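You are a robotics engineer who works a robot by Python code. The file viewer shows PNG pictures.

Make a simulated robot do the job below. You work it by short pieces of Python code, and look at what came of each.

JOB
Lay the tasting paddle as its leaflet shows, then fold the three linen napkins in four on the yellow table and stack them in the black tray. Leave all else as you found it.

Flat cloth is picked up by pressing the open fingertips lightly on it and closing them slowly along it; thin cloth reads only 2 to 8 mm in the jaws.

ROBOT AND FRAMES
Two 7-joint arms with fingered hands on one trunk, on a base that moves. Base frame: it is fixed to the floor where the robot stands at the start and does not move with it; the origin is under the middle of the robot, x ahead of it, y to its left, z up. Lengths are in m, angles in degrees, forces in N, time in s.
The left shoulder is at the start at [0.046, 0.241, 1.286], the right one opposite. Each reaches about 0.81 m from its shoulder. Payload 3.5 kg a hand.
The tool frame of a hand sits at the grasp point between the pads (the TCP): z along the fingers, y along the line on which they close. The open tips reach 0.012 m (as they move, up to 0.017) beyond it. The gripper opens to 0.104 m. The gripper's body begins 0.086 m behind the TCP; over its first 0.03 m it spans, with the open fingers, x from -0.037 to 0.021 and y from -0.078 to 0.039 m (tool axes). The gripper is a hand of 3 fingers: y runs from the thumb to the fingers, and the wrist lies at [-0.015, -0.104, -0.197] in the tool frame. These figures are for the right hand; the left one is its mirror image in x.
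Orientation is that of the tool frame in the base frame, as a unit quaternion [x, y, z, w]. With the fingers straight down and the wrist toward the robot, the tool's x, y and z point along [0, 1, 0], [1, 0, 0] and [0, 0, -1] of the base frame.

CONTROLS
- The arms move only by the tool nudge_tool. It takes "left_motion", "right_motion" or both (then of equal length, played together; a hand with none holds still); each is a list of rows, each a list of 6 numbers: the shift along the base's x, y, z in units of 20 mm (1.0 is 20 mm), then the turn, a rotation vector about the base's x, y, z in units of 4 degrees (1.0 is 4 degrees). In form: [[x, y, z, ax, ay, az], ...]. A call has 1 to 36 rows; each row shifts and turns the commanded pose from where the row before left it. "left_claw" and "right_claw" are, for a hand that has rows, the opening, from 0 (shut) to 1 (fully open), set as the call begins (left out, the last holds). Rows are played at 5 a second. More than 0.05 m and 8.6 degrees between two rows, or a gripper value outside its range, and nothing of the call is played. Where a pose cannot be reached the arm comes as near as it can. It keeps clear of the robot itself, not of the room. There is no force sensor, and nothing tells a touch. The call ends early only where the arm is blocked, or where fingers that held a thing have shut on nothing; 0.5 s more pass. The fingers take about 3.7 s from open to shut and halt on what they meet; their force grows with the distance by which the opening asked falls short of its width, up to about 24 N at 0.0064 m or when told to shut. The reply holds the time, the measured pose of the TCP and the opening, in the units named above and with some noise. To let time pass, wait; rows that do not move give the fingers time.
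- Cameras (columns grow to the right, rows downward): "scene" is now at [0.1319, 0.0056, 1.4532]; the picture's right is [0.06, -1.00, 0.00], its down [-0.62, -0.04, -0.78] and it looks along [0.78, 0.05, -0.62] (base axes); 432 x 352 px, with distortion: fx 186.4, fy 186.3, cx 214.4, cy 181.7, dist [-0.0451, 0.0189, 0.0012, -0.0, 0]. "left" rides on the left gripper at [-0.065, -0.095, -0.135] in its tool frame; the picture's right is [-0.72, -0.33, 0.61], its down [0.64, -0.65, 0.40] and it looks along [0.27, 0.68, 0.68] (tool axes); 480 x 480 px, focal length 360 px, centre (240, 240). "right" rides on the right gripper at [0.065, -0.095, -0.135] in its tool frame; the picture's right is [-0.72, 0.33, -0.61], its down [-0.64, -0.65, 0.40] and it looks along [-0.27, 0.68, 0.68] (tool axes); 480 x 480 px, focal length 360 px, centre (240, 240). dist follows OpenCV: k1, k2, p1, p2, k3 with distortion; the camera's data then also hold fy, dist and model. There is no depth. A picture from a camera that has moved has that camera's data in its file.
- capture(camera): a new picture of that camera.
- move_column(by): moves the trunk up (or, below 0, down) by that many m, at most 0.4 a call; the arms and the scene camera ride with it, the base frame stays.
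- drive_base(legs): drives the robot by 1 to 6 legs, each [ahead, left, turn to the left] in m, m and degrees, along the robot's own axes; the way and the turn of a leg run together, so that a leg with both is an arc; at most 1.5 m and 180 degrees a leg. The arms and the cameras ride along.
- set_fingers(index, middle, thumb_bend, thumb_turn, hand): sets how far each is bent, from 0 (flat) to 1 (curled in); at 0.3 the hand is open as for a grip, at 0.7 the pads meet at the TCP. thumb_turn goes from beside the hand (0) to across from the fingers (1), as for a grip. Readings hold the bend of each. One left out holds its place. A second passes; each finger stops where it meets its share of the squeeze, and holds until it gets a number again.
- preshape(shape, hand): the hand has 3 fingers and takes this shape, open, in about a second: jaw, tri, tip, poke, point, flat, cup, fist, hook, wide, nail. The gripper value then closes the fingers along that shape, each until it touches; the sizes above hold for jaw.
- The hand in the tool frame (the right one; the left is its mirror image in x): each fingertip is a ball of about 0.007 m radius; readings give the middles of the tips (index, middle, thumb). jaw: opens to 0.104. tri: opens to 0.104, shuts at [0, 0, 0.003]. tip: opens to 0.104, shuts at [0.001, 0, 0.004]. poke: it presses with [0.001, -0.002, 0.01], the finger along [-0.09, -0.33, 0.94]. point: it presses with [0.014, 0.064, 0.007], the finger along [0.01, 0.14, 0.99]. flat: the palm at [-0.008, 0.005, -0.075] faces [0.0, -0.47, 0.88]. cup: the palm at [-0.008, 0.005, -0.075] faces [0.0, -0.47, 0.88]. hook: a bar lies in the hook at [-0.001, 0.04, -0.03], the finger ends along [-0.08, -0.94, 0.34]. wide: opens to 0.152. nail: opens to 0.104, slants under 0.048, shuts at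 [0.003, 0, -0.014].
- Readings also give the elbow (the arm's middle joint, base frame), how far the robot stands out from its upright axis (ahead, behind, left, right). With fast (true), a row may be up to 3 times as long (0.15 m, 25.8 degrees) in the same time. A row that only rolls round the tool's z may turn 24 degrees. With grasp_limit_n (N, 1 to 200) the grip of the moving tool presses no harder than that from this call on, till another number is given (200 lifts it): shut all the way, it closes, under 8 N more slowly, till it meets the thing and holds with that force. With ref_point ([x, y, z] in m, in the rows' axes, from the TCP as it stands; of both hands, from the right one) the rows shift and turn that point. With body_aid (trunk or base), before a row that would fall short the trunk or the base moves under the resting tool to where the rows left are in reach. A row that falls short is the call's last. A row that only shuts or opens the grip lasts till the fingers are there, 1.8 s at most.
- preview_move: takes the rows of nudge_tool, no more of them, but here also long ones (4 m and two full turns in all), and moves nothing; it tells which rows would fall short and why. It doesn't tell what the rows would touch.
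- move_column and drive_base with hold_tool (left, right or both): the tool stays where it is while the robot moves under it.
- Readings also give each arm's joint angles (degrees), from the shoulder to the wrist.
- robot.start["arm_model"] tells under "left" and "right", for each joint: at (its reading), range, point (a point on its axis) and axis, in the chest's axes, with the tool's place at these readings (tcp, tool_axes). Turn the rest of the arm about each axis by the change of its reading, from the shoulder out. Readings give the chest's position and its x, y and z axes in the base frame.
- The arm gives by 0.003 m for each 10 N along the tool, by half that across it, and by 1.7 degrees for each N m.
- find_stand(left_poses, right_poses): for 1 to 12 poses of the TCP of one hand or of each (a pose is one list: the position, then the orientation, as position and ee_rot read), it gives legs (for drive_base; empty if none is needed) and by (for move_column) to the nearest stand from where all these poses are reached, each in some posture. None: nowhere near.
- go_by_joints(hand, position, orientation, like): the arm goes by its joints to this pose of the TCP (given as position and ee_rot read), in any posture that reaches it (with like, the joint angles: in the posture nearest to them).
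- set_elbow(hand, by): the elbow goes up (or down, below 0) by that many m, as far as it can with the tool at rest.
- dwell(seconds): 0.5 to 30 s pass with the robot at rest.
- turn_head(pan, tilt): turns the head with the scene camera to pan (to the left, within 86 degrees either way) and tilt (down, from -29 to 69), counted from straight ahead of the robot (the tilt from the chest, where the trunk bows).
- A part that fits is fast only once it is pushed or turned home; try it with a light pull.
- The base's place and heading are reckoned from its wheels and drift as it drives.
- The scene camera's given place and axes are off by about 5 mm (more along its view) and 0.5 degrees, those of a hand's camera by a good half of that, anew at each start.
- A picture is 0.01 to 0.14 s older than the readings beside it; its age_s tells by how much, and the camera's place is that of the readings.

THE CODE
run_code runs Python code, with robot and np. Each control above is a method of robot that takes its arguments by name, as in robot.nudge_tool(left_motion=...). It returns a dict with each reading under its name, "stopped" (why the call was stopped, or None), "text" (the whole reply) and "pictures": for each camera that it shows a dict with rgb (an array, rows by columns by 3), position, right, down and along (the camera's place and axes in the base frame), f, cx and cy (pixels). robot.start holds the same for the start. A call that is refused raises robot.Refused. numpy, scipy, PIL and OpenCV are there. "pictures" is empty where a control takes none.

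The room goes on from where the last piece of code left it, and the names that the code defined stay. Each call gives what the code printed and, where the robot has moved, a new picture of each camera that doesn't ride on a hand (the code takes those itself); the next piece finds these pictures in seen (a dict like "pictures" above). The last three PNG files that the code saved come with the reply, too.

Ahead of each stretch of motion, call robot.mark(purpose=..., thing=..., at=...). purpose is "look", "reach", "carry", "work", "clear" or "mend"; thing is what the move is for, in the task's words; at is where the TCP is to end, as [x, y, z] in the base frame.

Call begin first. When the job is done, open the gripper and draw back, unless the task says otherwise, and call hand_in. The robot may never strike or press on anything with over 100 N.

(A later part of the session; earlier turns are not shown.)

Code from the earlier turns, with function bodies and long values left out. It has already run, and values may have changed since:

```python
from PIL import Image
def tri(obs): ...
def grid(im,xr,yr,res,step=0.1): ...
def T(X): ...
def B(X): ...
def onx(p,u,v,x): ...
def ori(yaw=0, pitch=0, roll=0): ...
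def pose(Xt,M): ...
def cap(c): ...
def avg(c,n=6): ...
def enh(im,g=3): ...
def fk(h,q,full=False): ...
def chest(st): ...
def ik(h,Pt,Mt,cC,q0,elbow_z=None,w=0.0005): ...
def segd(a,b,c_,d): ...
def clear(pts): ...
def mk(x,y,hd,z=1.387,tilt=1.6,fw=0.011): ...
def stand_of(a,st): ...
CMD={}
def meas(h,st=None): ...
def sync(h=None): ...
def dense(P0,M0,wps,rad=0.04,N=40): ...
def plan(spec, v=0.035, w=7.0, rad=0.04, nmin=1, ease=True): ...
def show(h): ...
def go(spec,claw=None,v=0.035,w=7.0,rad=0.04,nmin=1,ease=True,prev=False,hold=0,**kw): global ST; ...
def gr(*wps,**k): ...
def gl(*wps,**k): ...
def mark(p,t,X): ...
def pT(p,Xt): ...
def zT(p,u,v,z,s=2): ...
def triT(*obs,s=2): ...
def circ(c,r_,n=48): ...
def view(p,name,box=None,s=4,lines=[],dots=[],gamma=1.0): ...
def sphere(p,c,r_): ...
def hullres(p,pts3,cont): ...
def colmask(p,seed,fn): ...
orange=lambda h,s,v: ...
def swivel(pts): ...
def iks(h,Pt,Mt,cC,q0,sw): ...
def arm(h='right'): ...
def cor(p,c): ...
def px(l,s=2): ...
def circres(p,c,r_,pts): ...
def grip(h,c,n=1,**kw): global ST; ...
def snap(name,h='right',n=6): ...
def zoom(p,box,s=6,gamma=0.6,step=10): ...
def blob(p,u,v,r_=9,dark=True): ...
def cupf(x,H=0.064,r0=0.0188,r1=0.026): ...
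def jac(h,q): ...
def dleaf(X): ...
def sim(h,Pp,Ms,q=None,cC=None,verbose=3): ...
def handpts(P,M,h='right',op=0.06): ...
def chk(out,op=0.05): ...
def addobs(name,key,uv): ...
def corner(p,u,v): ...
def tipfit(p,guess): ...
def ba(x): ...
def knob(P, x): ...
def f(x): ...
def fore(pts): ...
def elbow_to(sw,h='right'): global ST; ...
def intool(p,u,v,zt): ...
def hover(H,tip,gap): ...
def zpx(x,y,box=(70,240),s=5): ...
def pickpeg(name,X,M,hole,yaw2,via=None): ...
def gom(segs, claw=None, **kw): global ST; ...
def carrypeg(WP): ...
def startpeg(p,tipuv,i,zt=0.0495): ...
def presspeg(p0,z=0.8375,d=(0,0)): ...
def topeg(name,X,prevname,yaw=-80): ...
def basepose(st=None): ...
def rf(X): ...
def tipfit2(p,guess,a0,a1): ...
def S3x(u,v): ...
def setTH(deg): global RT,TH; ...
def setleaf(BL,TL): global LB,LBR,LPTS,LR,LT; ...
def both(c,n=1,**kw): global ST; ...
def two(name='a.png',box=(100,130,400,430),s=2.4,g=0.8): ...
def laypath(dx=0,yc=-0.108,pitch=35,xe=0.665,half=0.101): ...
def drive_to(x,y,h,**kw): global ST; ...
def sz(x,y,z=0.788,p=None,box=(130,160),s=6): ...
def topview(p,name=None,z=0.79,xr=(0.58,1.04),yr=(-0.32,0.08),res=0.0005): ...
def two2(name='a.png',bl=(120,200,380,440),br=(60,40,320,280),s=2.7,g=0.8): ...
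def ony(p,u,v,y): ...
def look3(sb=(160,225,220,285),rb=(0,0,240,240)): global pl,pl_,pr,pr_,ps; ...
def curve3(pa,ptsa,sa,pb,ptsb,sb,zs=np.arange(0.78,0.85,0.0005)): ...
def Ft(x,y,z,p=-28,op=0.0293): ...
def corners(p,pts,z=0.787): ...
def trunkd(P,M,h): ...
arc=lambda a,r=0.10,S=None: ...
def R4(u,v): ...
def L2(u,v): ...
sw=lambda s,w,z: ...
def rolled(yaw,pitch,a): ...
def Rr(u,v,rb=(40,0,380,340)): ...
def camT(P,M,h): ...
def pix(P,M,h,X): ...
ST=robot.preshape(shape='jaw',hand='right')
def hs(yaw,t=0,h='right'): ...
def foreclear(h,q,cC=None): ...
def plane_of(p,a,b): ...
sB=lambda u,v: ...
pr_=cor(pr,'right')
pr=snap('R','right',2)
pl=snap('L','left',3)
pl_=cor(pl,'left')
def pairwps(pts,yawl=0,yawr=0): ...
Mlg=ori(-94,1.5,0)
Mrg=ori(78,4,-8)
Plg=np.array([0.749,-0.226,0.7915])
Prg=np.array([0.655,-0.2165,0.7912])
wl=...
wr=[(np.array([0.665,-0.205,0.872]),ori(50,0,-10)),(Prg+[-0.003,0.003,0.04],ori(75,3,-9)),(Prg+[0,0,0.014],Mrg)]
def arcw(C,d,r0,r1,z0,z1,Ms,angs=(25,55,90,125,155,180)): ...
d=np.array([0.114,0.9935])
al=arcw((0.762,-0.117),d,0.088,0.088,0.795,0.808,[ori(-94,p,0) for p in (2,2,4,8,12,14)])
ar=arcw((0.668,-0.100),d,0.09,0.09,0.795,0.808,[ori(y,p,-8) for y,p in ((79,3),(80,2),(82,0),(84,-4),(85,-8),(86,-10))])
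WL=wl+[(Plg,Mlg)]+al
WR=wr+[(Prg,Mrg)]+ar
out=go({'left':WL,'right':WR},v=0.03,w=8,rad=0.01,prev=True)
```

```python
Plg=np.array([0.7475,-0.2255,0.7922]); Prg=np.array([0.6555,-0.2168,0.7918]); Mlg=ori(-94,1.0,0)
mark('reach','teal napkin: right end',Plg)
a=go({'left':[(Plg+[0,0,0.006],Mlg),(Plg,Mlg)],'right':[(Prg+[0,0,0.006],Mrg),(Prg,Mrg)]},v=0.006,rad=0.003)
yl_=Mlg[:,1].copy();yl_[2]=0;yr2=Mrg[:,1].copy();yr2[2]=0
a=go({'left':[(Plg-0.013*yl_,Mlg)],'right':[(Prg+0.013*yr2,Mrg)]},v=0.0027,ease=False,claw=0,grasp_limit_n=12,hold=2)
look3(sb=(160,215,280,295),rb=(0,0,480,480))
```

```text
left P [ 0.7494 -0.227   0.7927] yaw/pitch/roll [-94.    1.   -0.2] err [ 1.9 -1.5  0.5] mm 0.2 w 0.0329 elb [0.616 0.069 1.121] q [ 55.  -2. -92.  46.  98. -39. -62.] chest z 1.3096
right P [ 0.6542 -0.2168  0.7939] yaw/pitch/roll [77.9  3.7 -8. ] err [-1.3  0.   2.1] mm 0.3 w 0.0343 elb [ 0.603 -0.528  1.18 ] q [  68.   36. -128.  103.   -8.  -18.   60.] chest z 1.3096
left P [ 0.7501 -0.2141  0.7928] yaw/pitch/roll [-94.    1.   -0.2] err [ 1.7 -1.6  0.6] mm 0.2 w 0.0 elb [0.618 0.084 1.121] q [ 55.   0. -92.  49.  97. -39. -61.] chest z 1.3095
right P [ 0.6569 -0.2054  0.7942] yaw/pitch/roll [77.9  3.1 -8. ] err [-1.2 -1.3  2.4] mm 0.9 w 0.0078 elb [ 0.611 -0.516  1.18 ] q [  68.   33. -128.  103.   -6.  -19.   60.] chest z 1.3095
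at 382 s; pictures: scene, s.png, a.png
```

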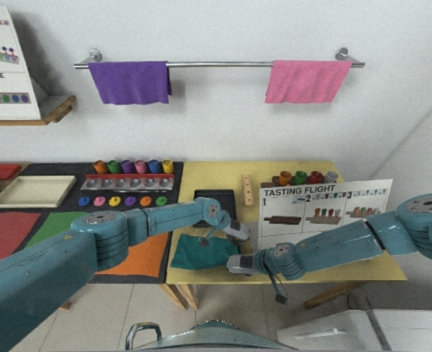

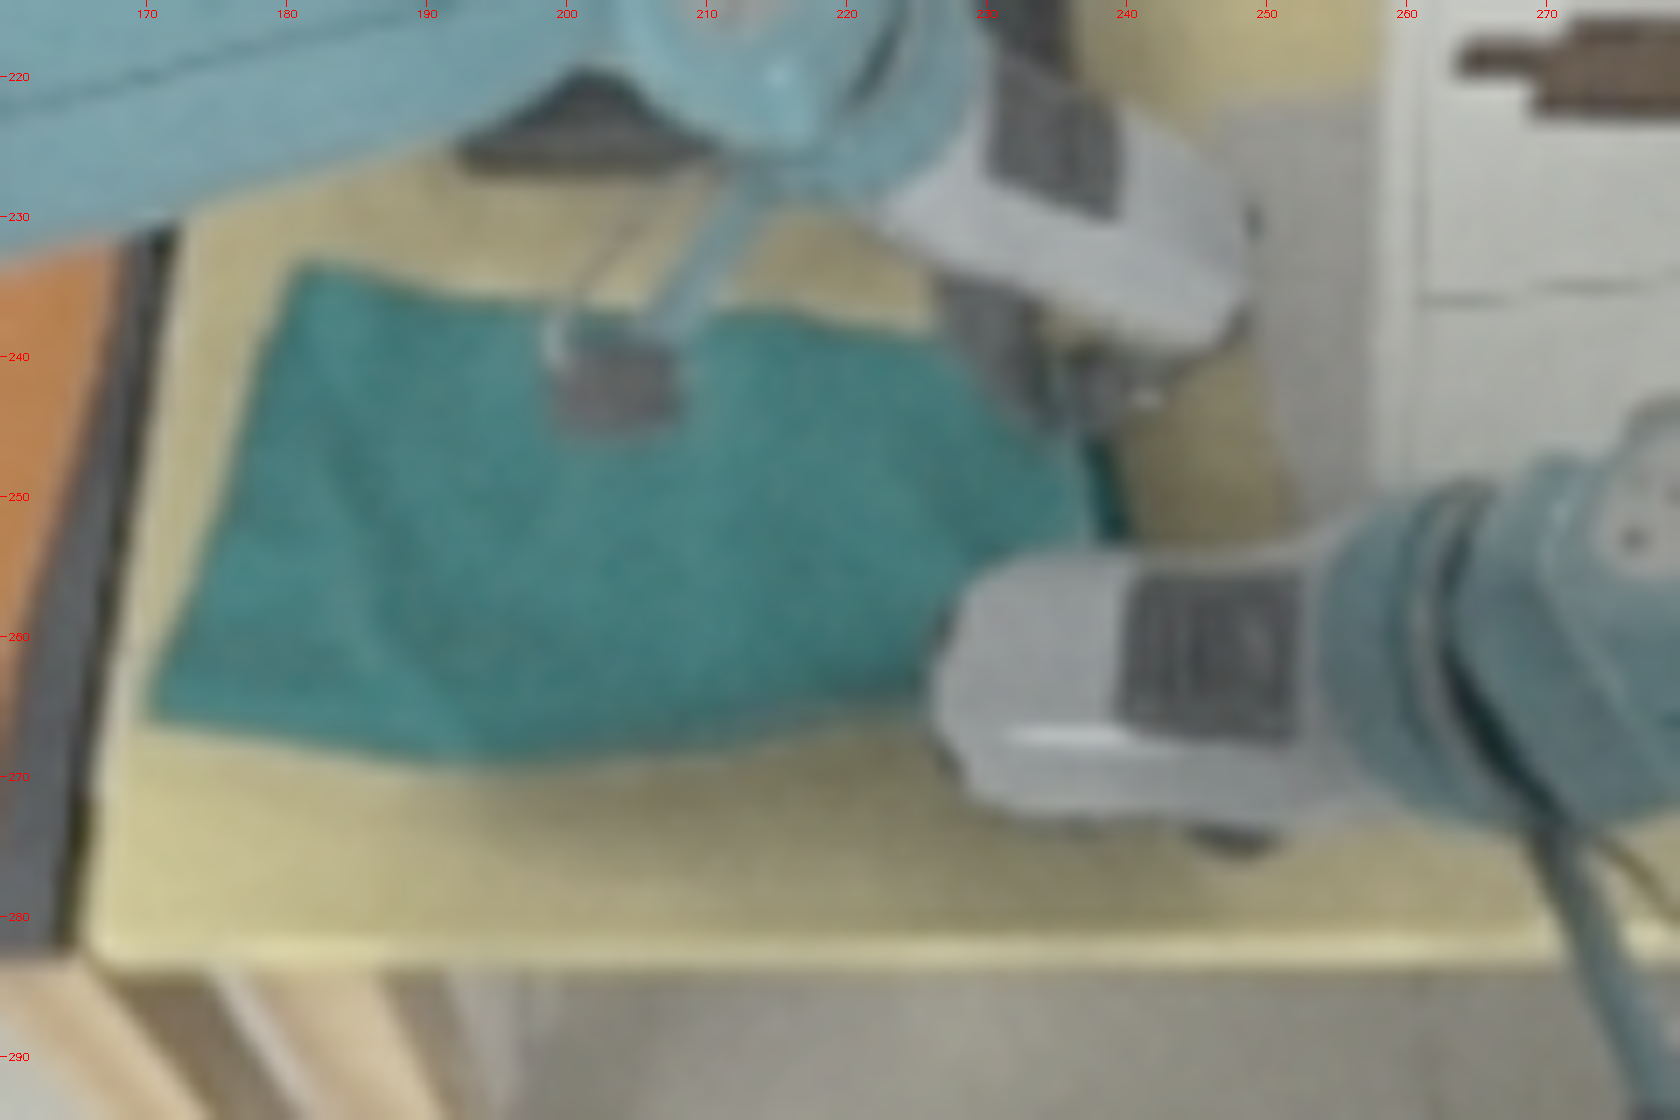

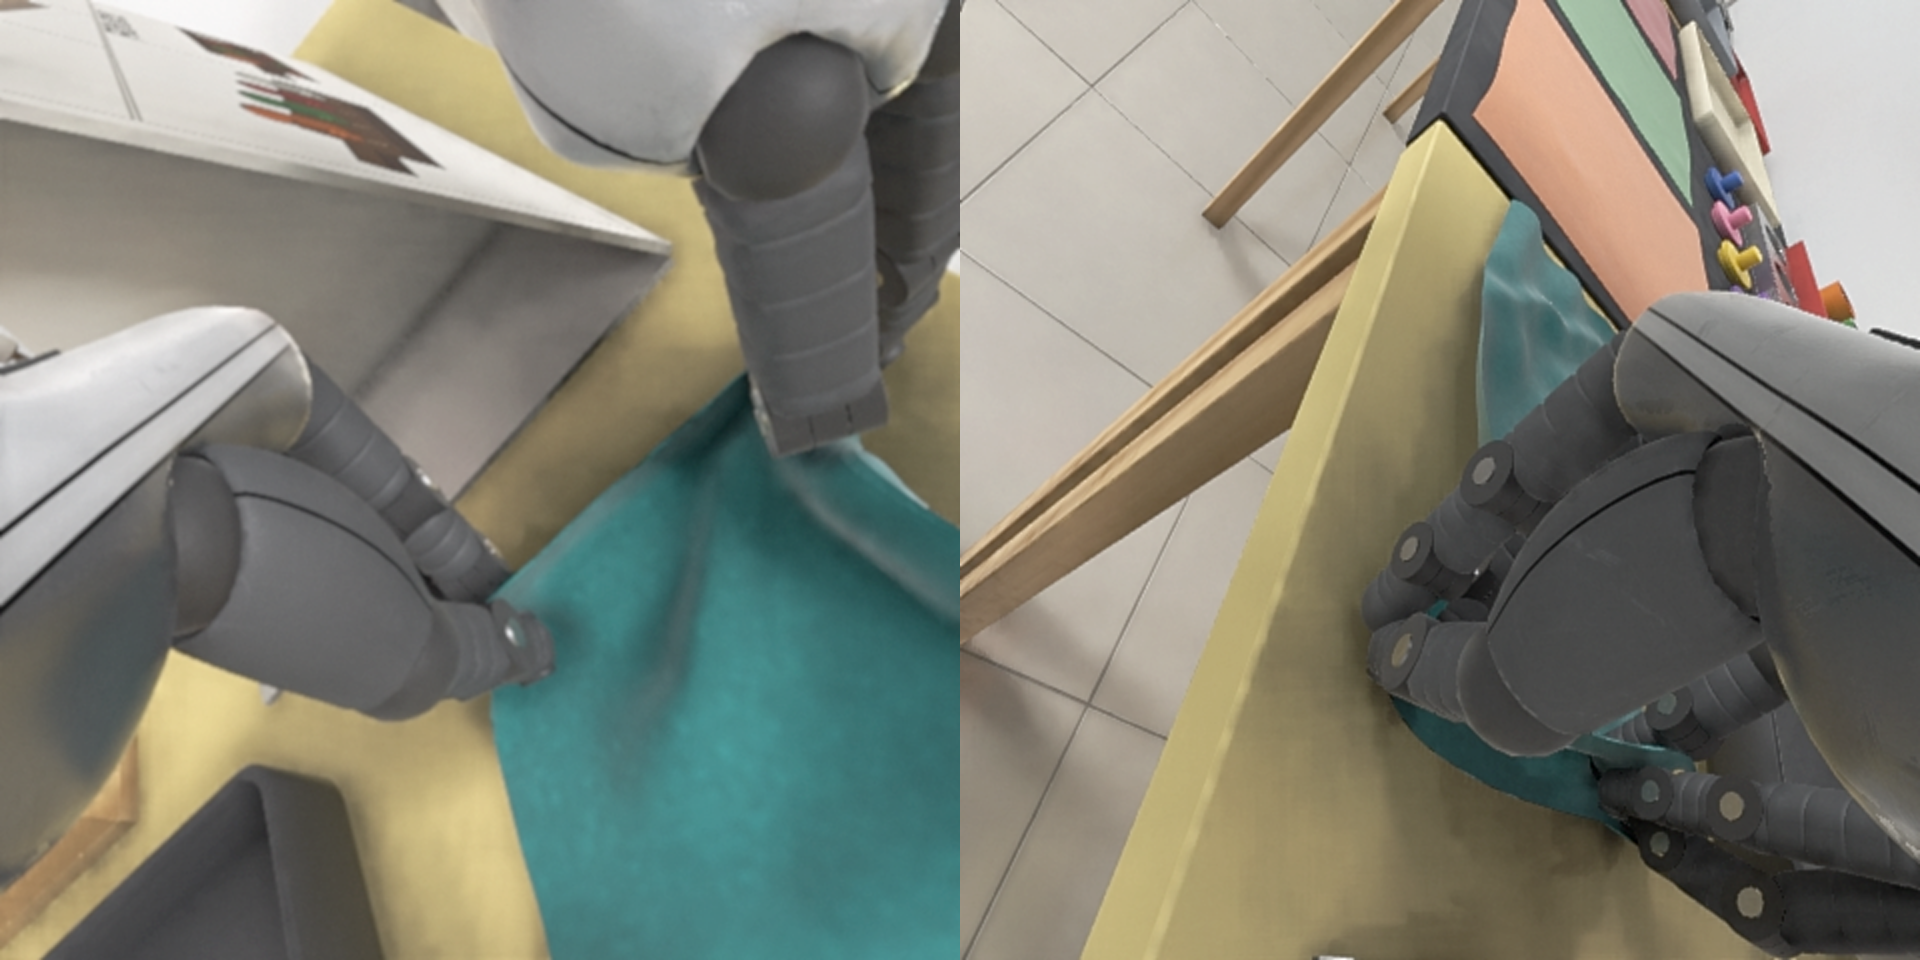

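```python
Image.fromarray(view(pr,None,(180,270,420,480),5,gamma=0.55)).save('a.png')
Image.fromarray(view(pl,None,(200,150,480,400),4,gamma=0.6)).save('b.png')
for h in ('left','right'): print(np.round(ST[h+'_fingertips'],4),ST[h+'_grip_width'],ST[h+'_bend'])
```

```text
[[-0.0051  0.003   0.004 ]
 [ 0.0118  0.003   0.0046]
 [ 0.0003 -0.0092  0.0039]] 0.0 [0.7, 0.71, 0.7, 1.0]
[[ 0.0067 -0.0002  0.0022]
 [-0.0112 -0.0003  0.0047]
 [-0.0016 -0.0291  0.0039]] 0.0078 [0.71, 0.71, 0.58, 1.0]
at 382 s; pictures: a.png, b.png
```

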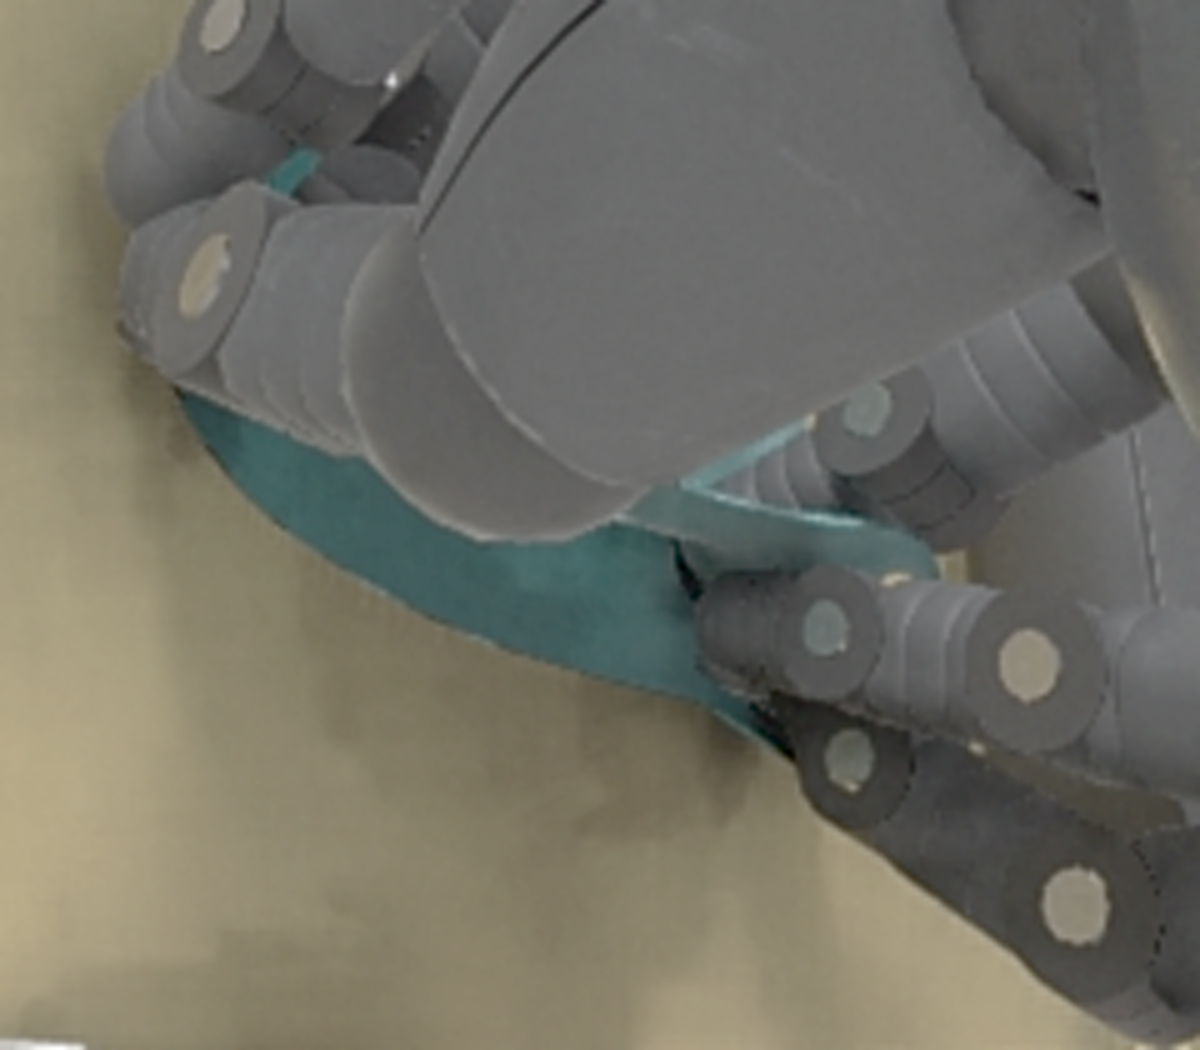

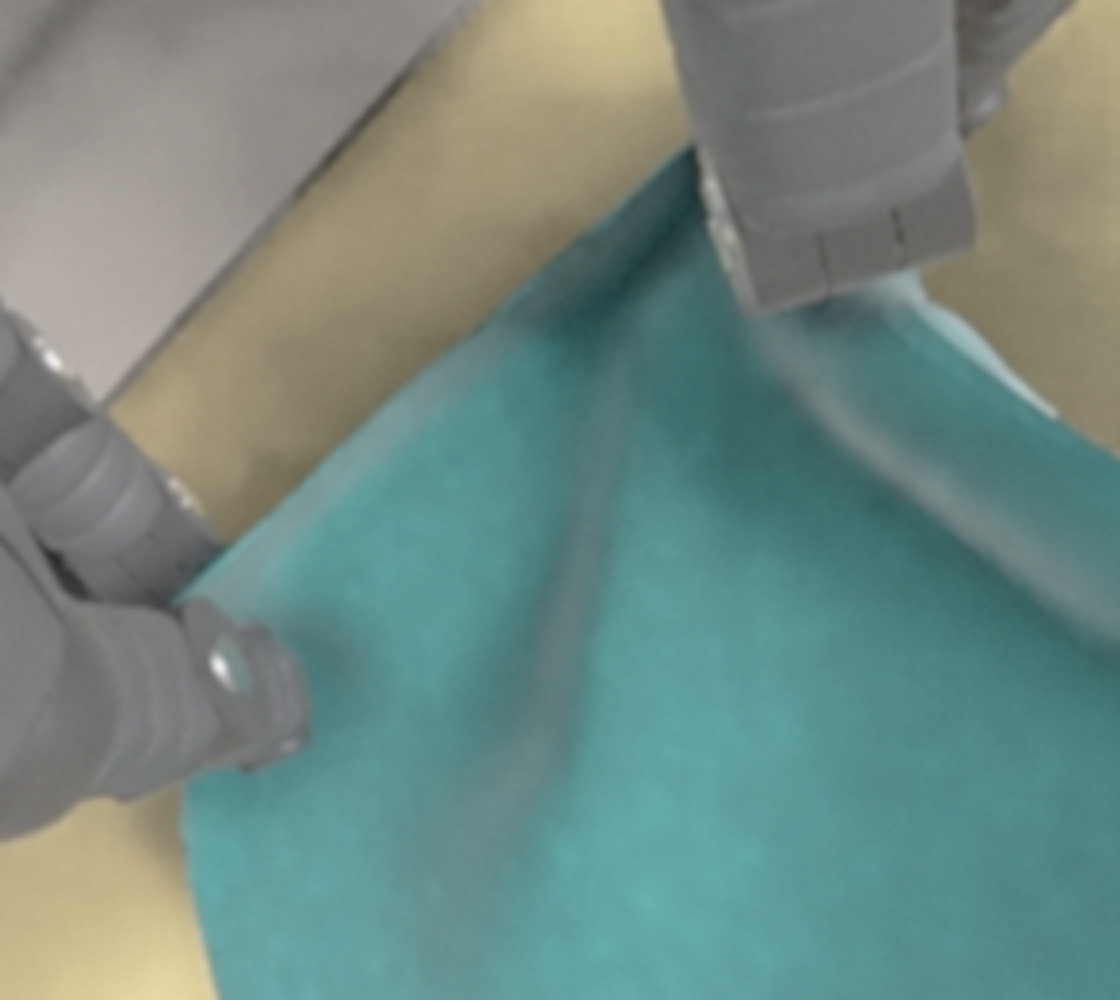

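```python
Pl,Ml=CMD['left'];Pr,Mr=CMD['right']
mark('work','teal napkin: second fold',Pl+[0,0.003,0.02])
a=gom([({'left':[(Pl+[0,0,0.001],Ml)],'right':[(Pr+[0.003,-0.002,0.004],Mr)]},dict(v=0.0015,ease=False)),
       ({'left':[(Pl+[0,0.002,0.02],Ml)],'right':[(Pr+[0.003,0.0,0.02],Mr)]},dict(v=0.006))])
look3(sb=(160,215,280,295),rb=(0,0,480,480))
for h in ('left','right'): print(np.round(ST[h+'_fingertips'],4),ST[h+'_grip_width'],ST[h+'_bend'])
```

```text
left P [ 0.7505 -0.2117  0.8104] yaw/pitch/roll [-94.    1.1  -0.2] err [ 2.1 -1.2 -1.8] mm 0.2 w 0.0 elb [0.629 0.098 1.132] q [ 59.   3. -96.  56.  98. -38. -56.] chest z 1.3088
right P [ 0.6606 -0.2046  0.8111] yaw/pitch/roll [77.9  3.8 -8. ] err [-0.4 -0.5 -0.7] mm 0.2 w 0.0 elb [ 0.616 -0.519  1.194] q [  72.   34. -130.  106.   -6.  -20.   62.] chest z 1.3088
[[-0.0021  0.0037  0.0042]
 [ 0.0097  0.002   0.0044]
 [-0.0004 -0.008   0.0047]] 0.0 [0.7, 0.71, 0.7, 1.0]
[[ 0.0056 -0.0029  0.0014]
 [-0.011  -0.0035  0.0031]
 [-0.0005 -0.0133  0.0021]] 0.0 [0.72, 0.72, 0.65, 1.0]
at 384 s; pictures: scene, s.png, a.png
```

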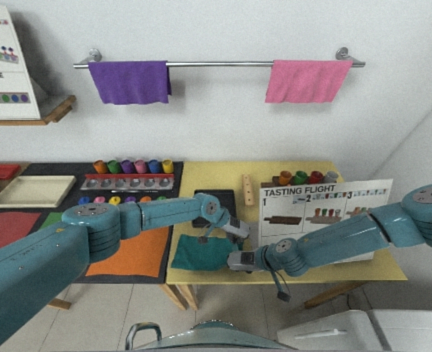

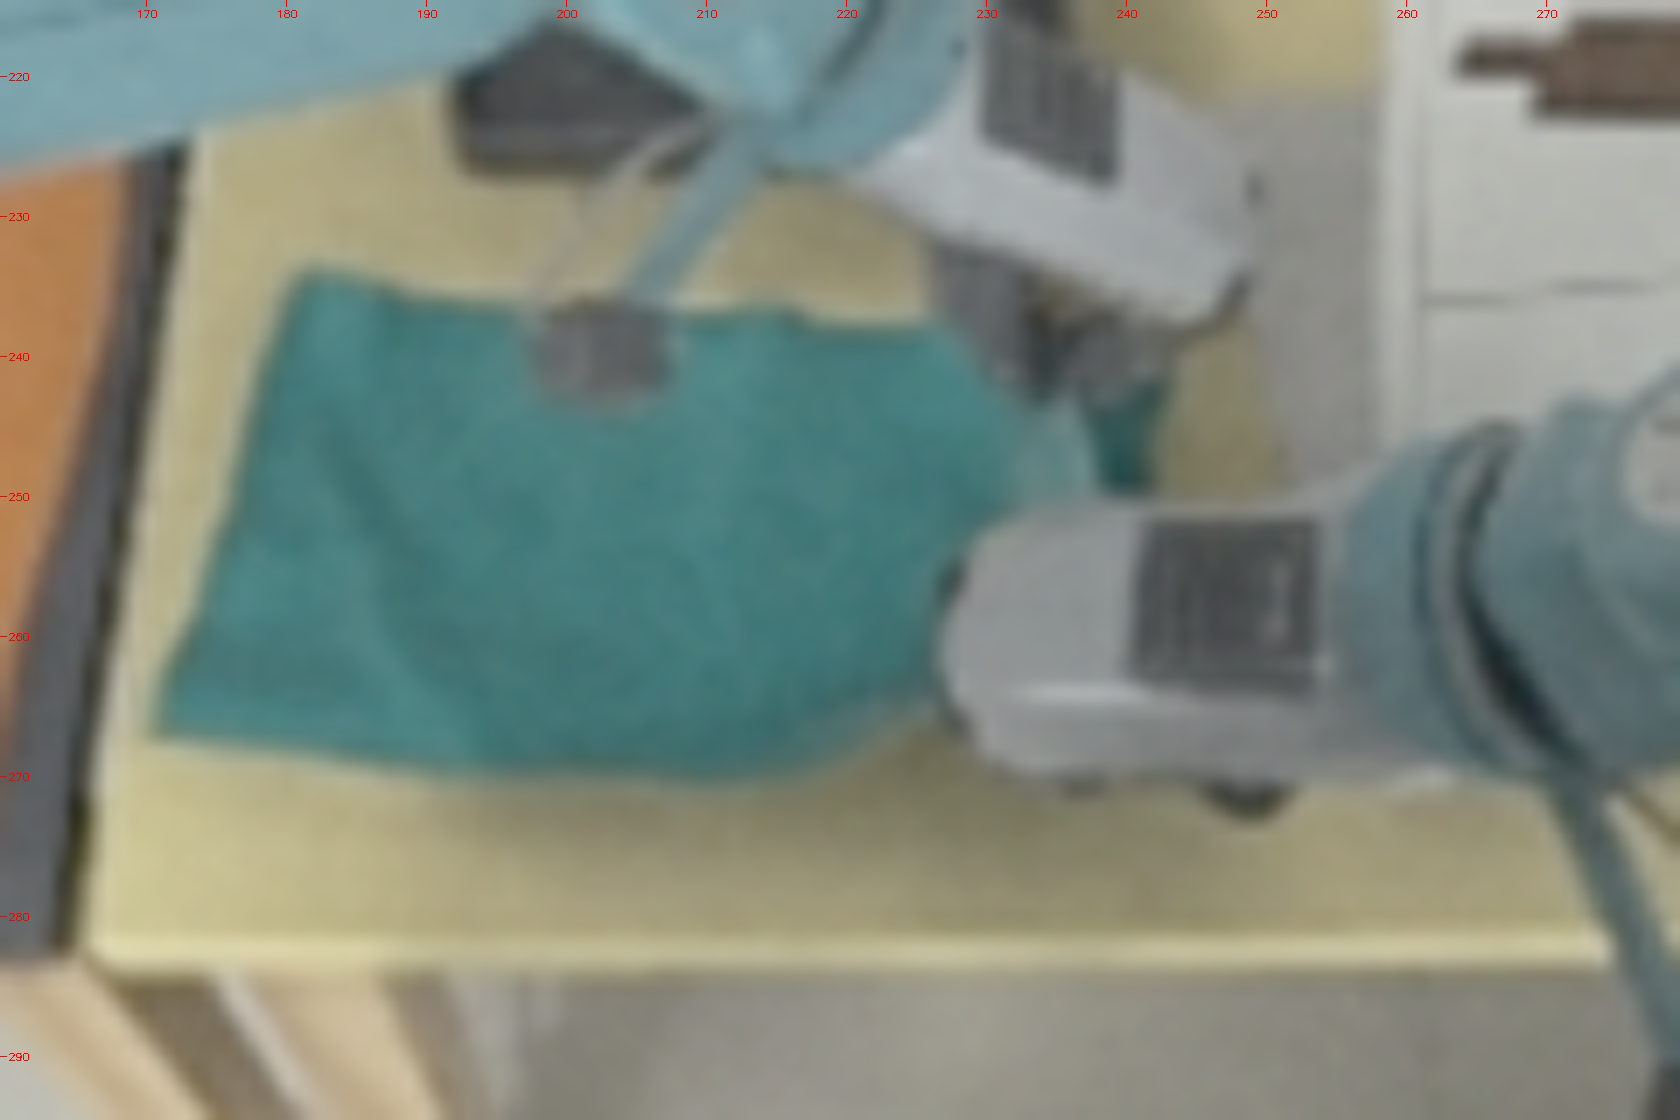

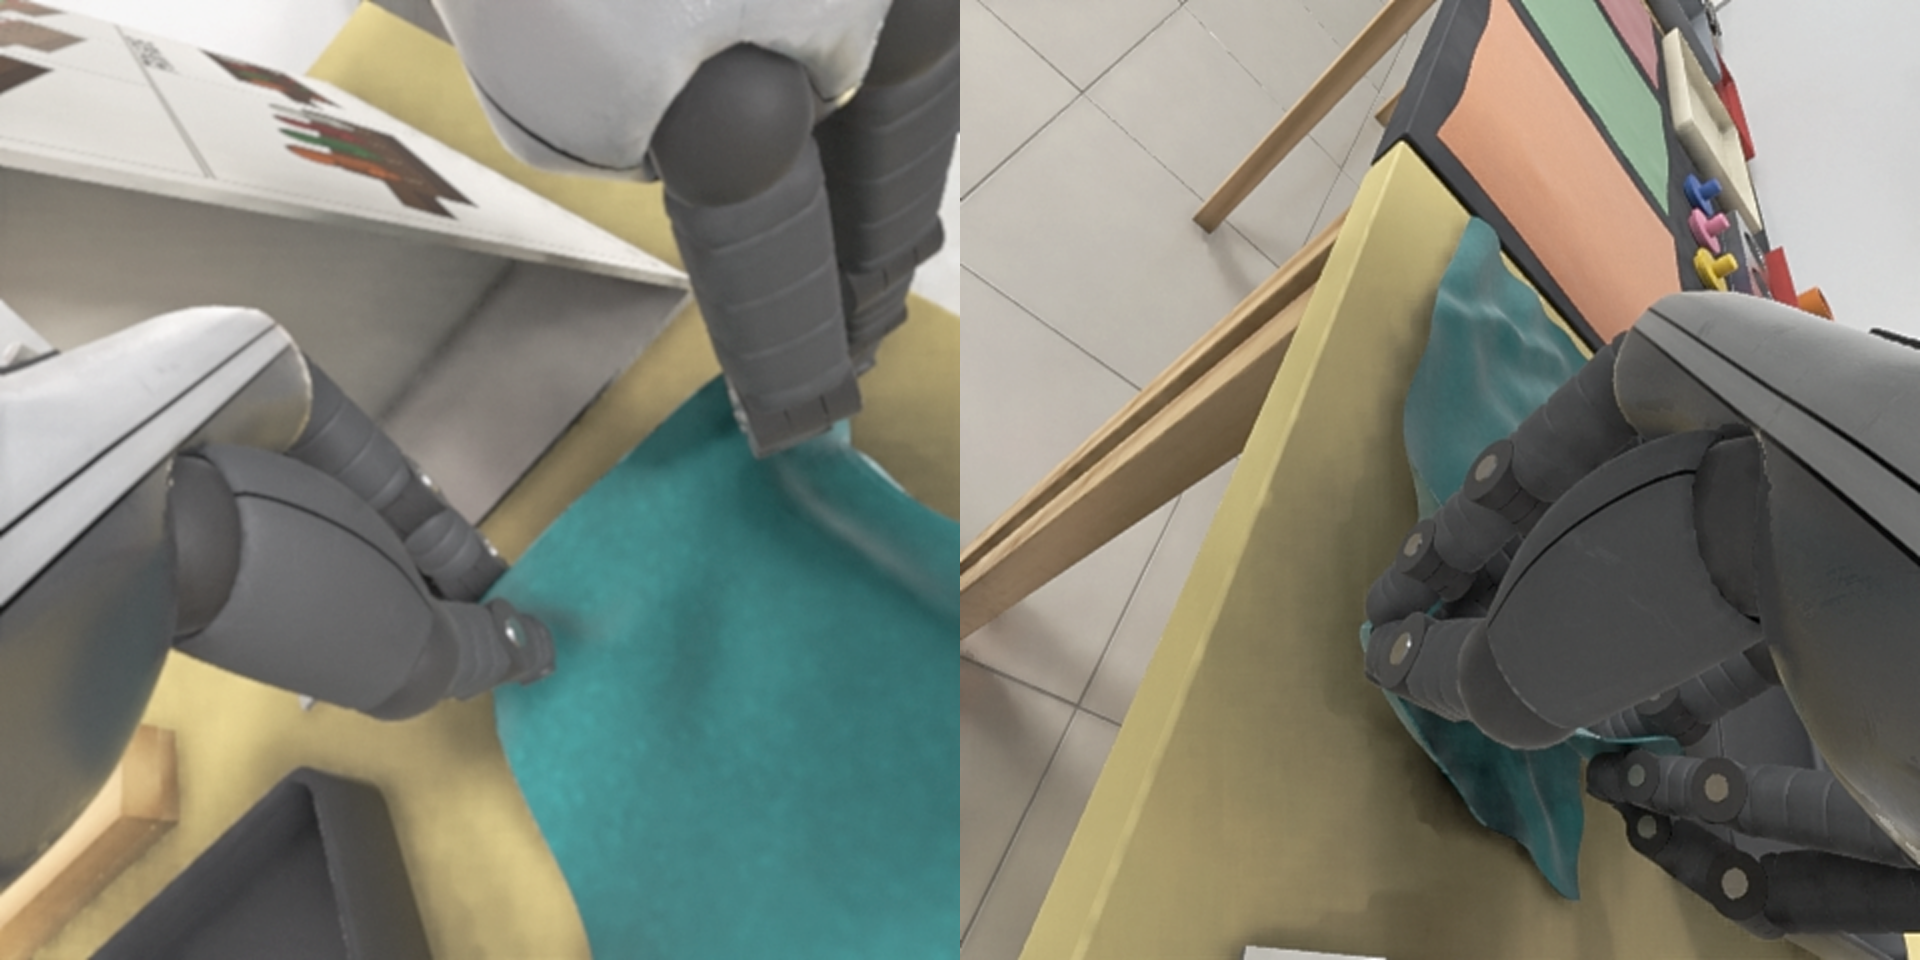

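```python
Image.fromarray(view(pr,None,(170,220,430,480),4.5,gamma=0.5)).save('a.png')
corners(pr_,{'BRbot':(1577-960,898),'e1':(1545-960,870),'e2':(1510-960,838),'e3':(1478-960,822),'e4':(1445-960,775),'back':(1585-960,790)},0.784)
corners(pl_,{'tube1':(850,450),'tube2':(915,497),'tube3':(958,520)},0.805)
Image.fromarray(view(pl,None,(300,130,480,330),5,gamma=0.6)).save('b.png')
```

```text
BRbot [ 0.7679 -0.2421  0.784 ]
e1 [ 0.7511 -0.2385  0.784 ]
e2 [ 0.7336 -0.2343  0.784 ]
e3 [ 0.7191 -0.2342  0.784 ]
e4 [ 0.7035 -0.2264  0.784 ]
back [ 0.7714 -0.2086  0.784 ]
tube1 [ 0.6704 -0.1879  0.805 ]
tube2 [ 0.6699 -0.1723  0.805 ]
tube3 [ 0.6686 -0.1643  0.805 ]
at 384 s; pictures: a.png, b.png
```

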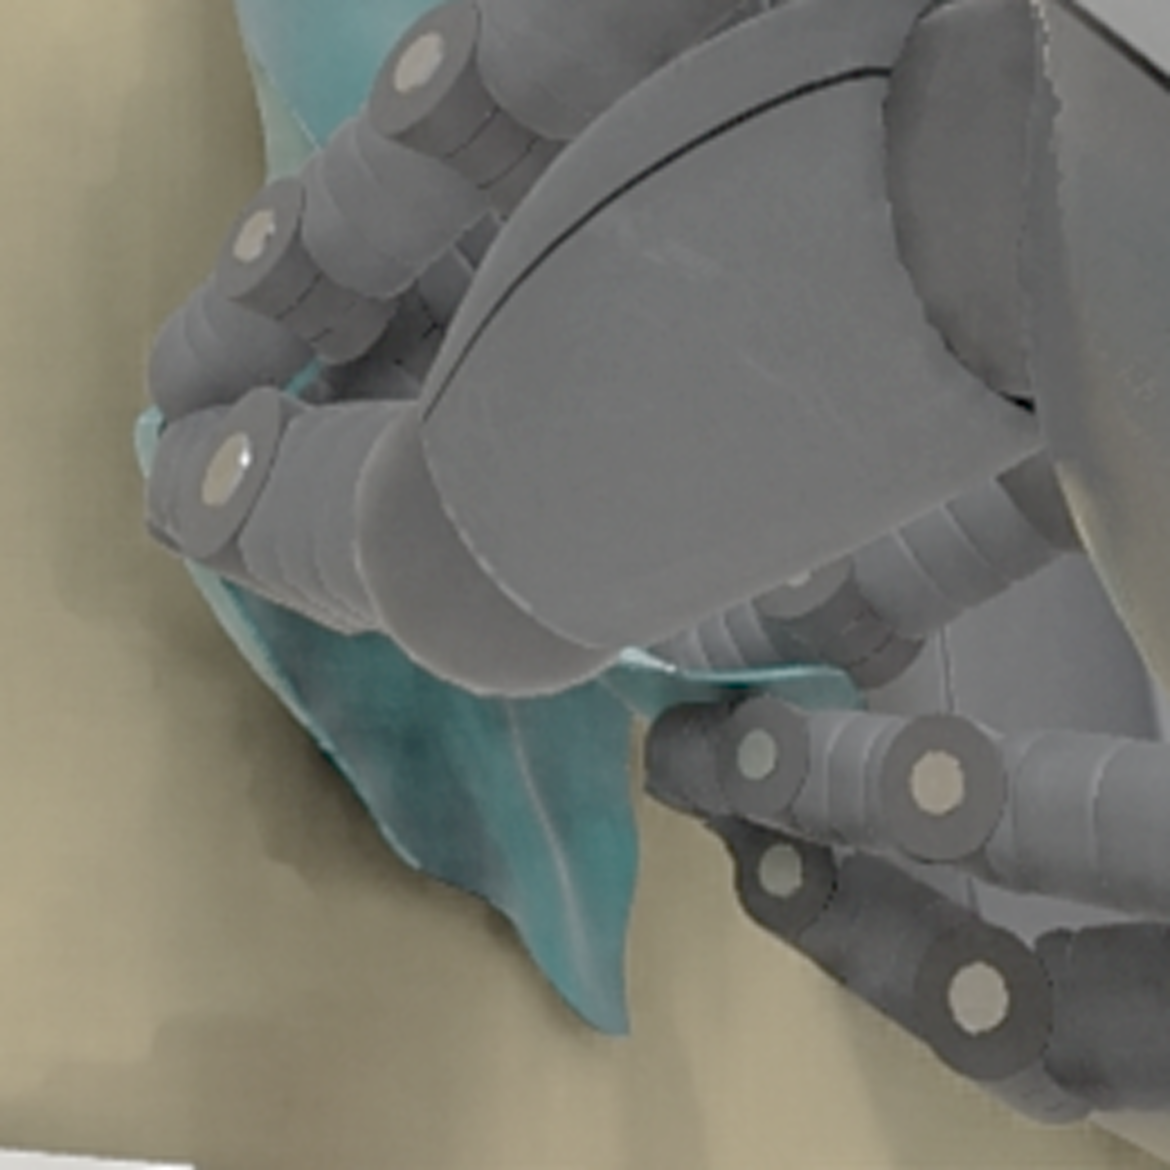

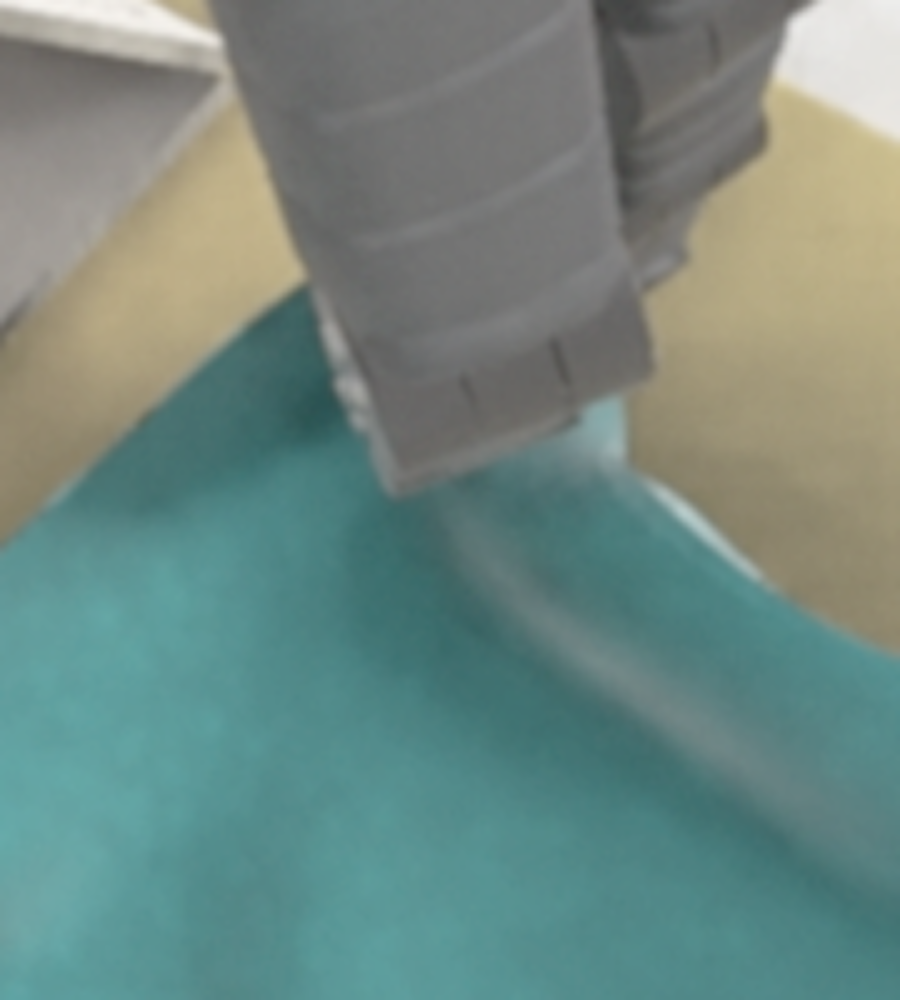

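```python
Mlg=ori(-94,-0.5,0);Plg=np.array([0.7485,-0.2205,0.7912])
mark('mend','teal napkin: take both layers of the corner',Plg)
a=go({'left':[(Plg+[0,0,0.0125],Mlg)]},v=0.002,ease=False,claw=0.42,hold=2)
look3(sb=(160,215,280,295),rb=(0,0,480,480))
print(np.round(ST['left_fingertips'],4))
```

```text
left P [ 0.7498 -0.222   0.8019] yaw/pitch/roll [-94.   -0.4  -0.2] err [ 1.3 -1.5 -1.8] mm 0.3 w 0.0437 elb [0.625 0.078 1.13 ] q [ 58.  -1. -96.  50.  97. -38. -56.] chest z 1.3088
[[-0.0058  0.0289  0.0044]
 [ 0.0108  0.0298  0.0039]
 [ 0.0001 -0.0292  0.0036]]
at 386 s; pictures: scene, s.png, a.png
```

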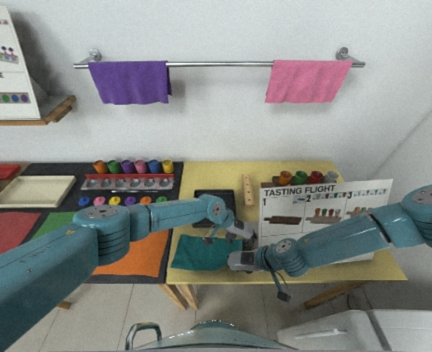

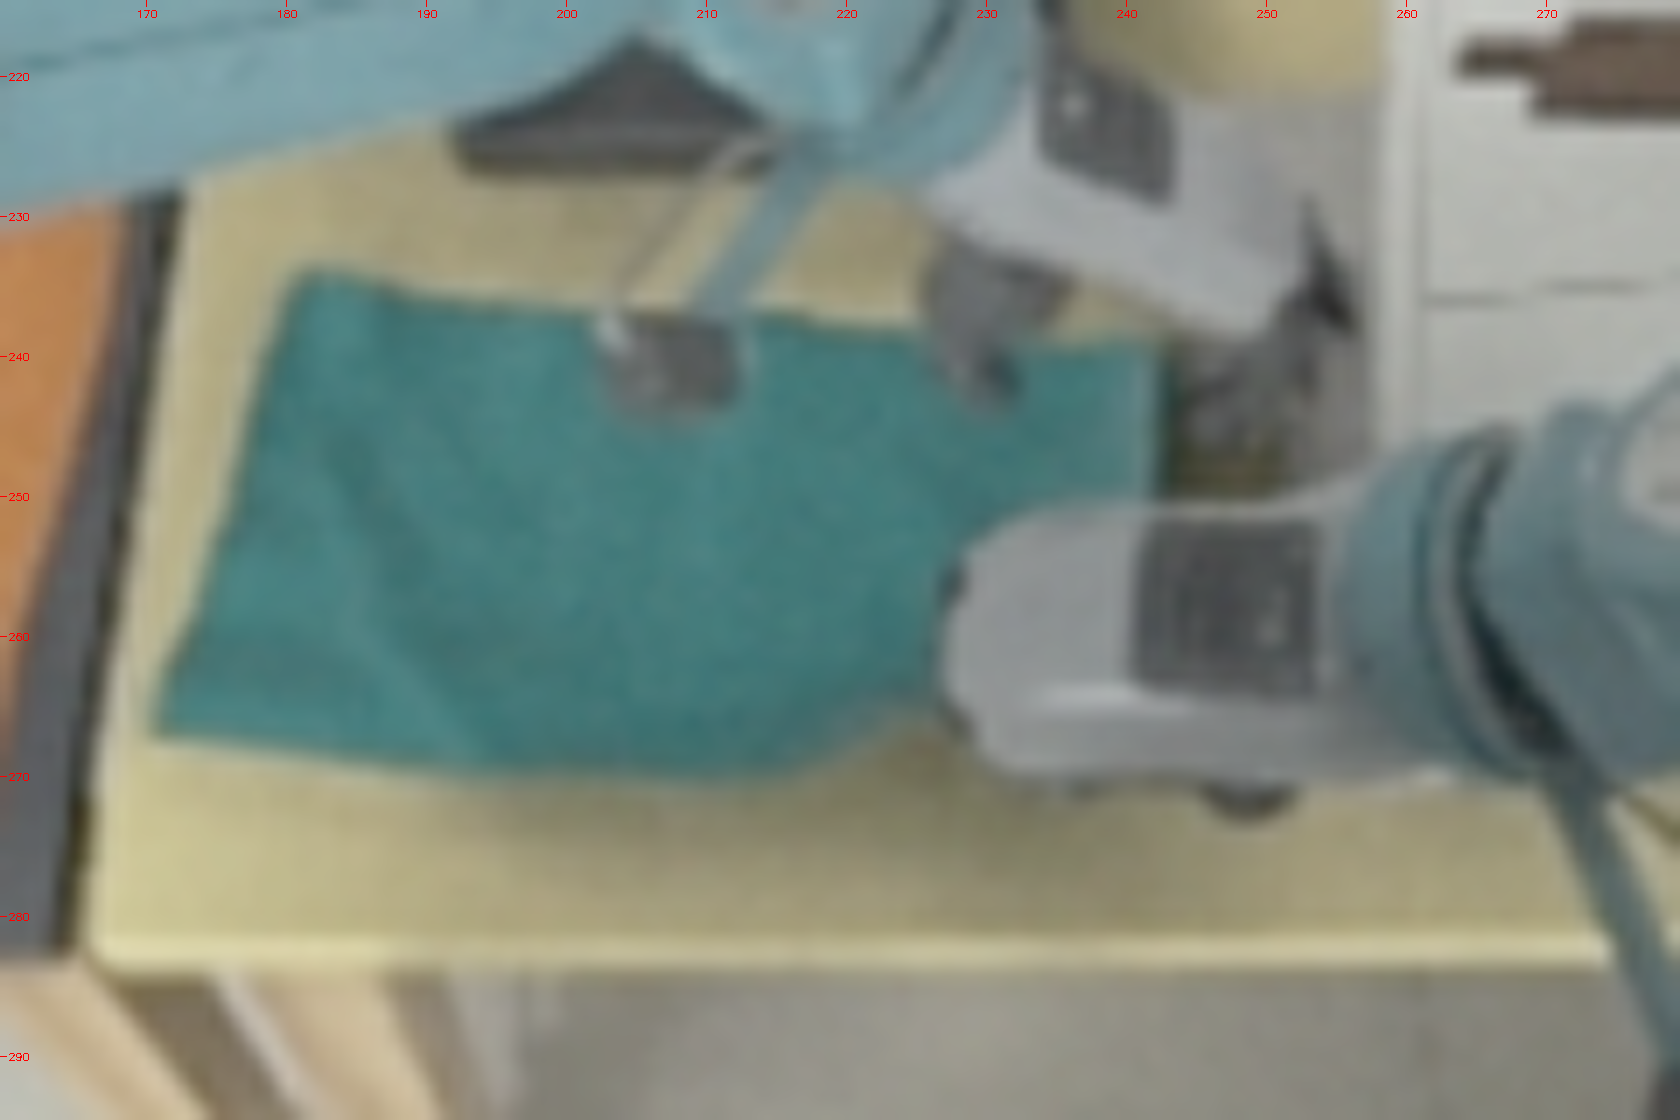

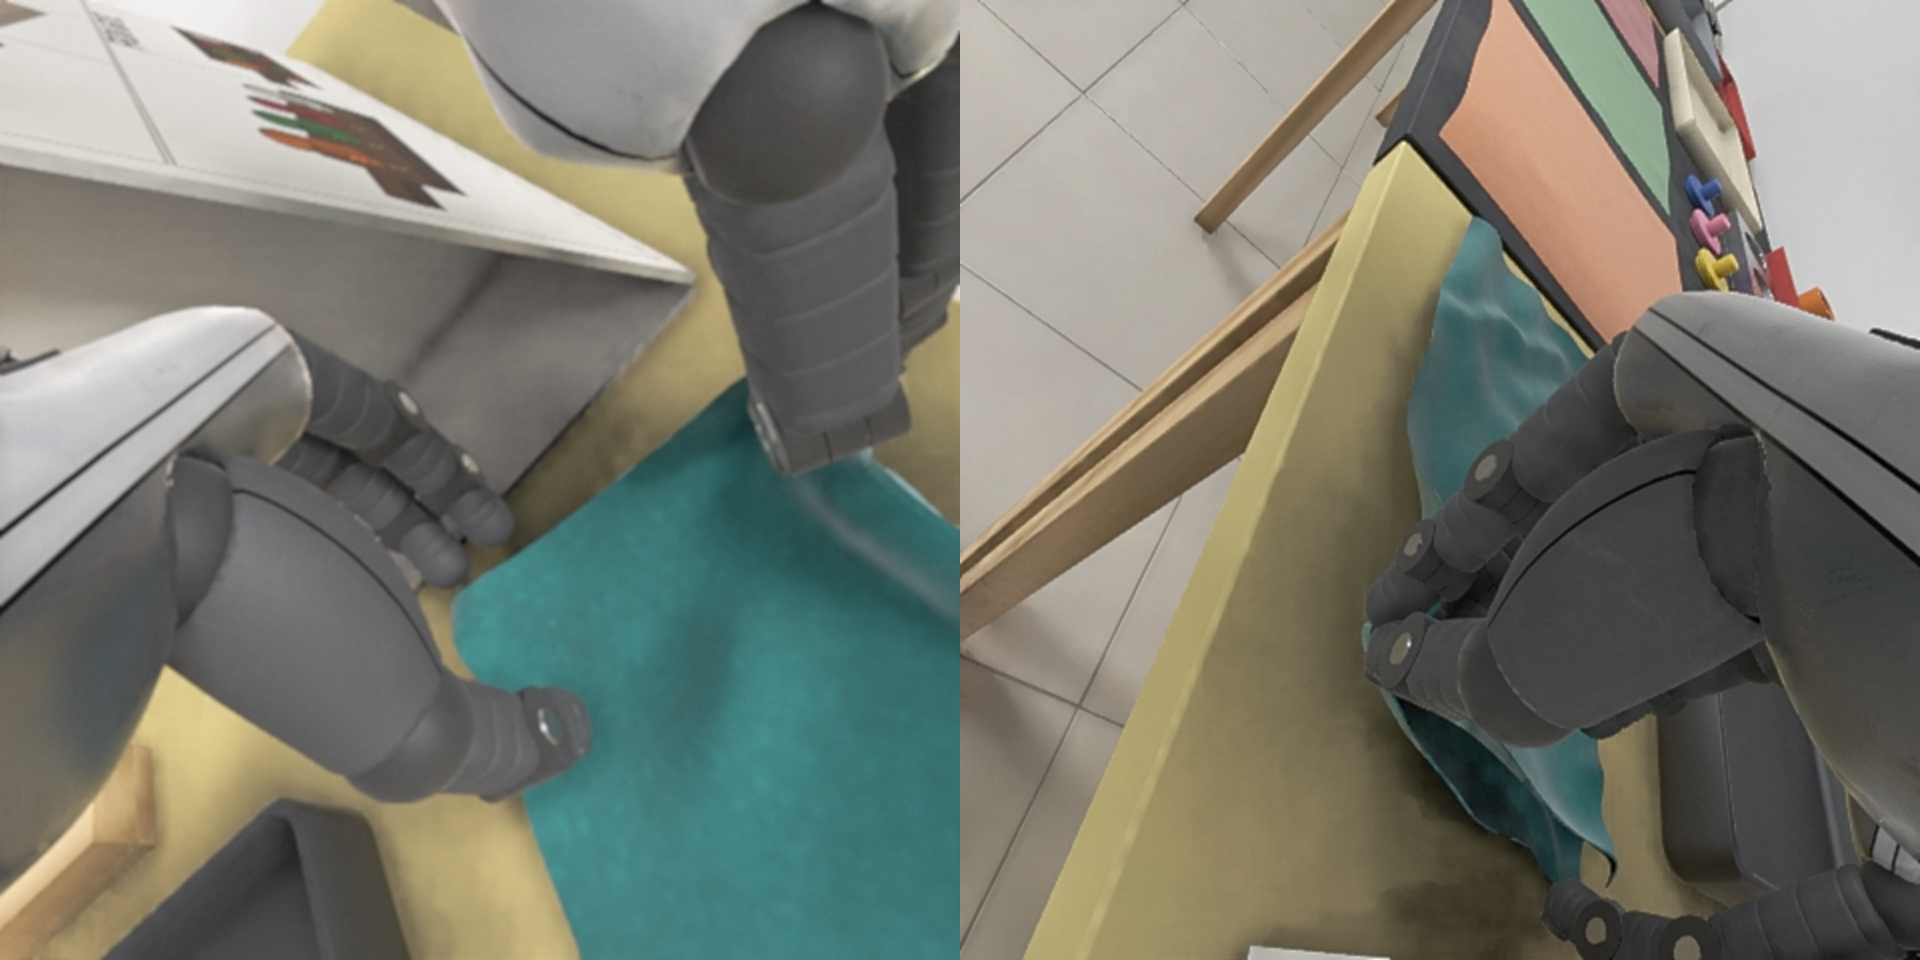

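```python
a=go({'left':[(Plg+[0,0,-0.0003],Mlg)]},v=0.005)
yl_=Mlg[:,1].copy();yl_[2]=0
a=go({'left':[(Plg+[0,0,-0.0003]-0.018*yl_,Mlg)]},v=0.0027,ease=False,claw=0,grasp_limit_n=15,hold=2)
look3(sb=(160,215,280,295),rb=(240,240,480,480))
print(np.round(ST['left_fingertips'],4))
```

```text
left P [ 0.7503 -0.2225  0.7916] yaw/pitch/roll [-94.   -0.3  -0.3] err [ 1.8 -2.   0.7] mm 0.3 w 0.044 elb [0.619 0.069 1.124] q [ 56.  -2. -94.  46.  98. -39. -60.] chest z 1.3089
left P [ 0.7514 -0.2068  0.7925] yaw/pitch/roll [-94.1  -0.3  -0.2] err [ 1.7 -4.2  1.6] mm 0.3 w 0.0 elb [0.622 0.087 1.124] q [ 56.   1. -94.  50.  97. -39. -59.] chest z 1.3088
[[-0.006   0.0035  0.0036]
 [ 0.012   0.002   0.0053]
 [ 0.0003 -0.0132  0.0041]]
at 391 s; pictures: scene, s.png, a.png
```

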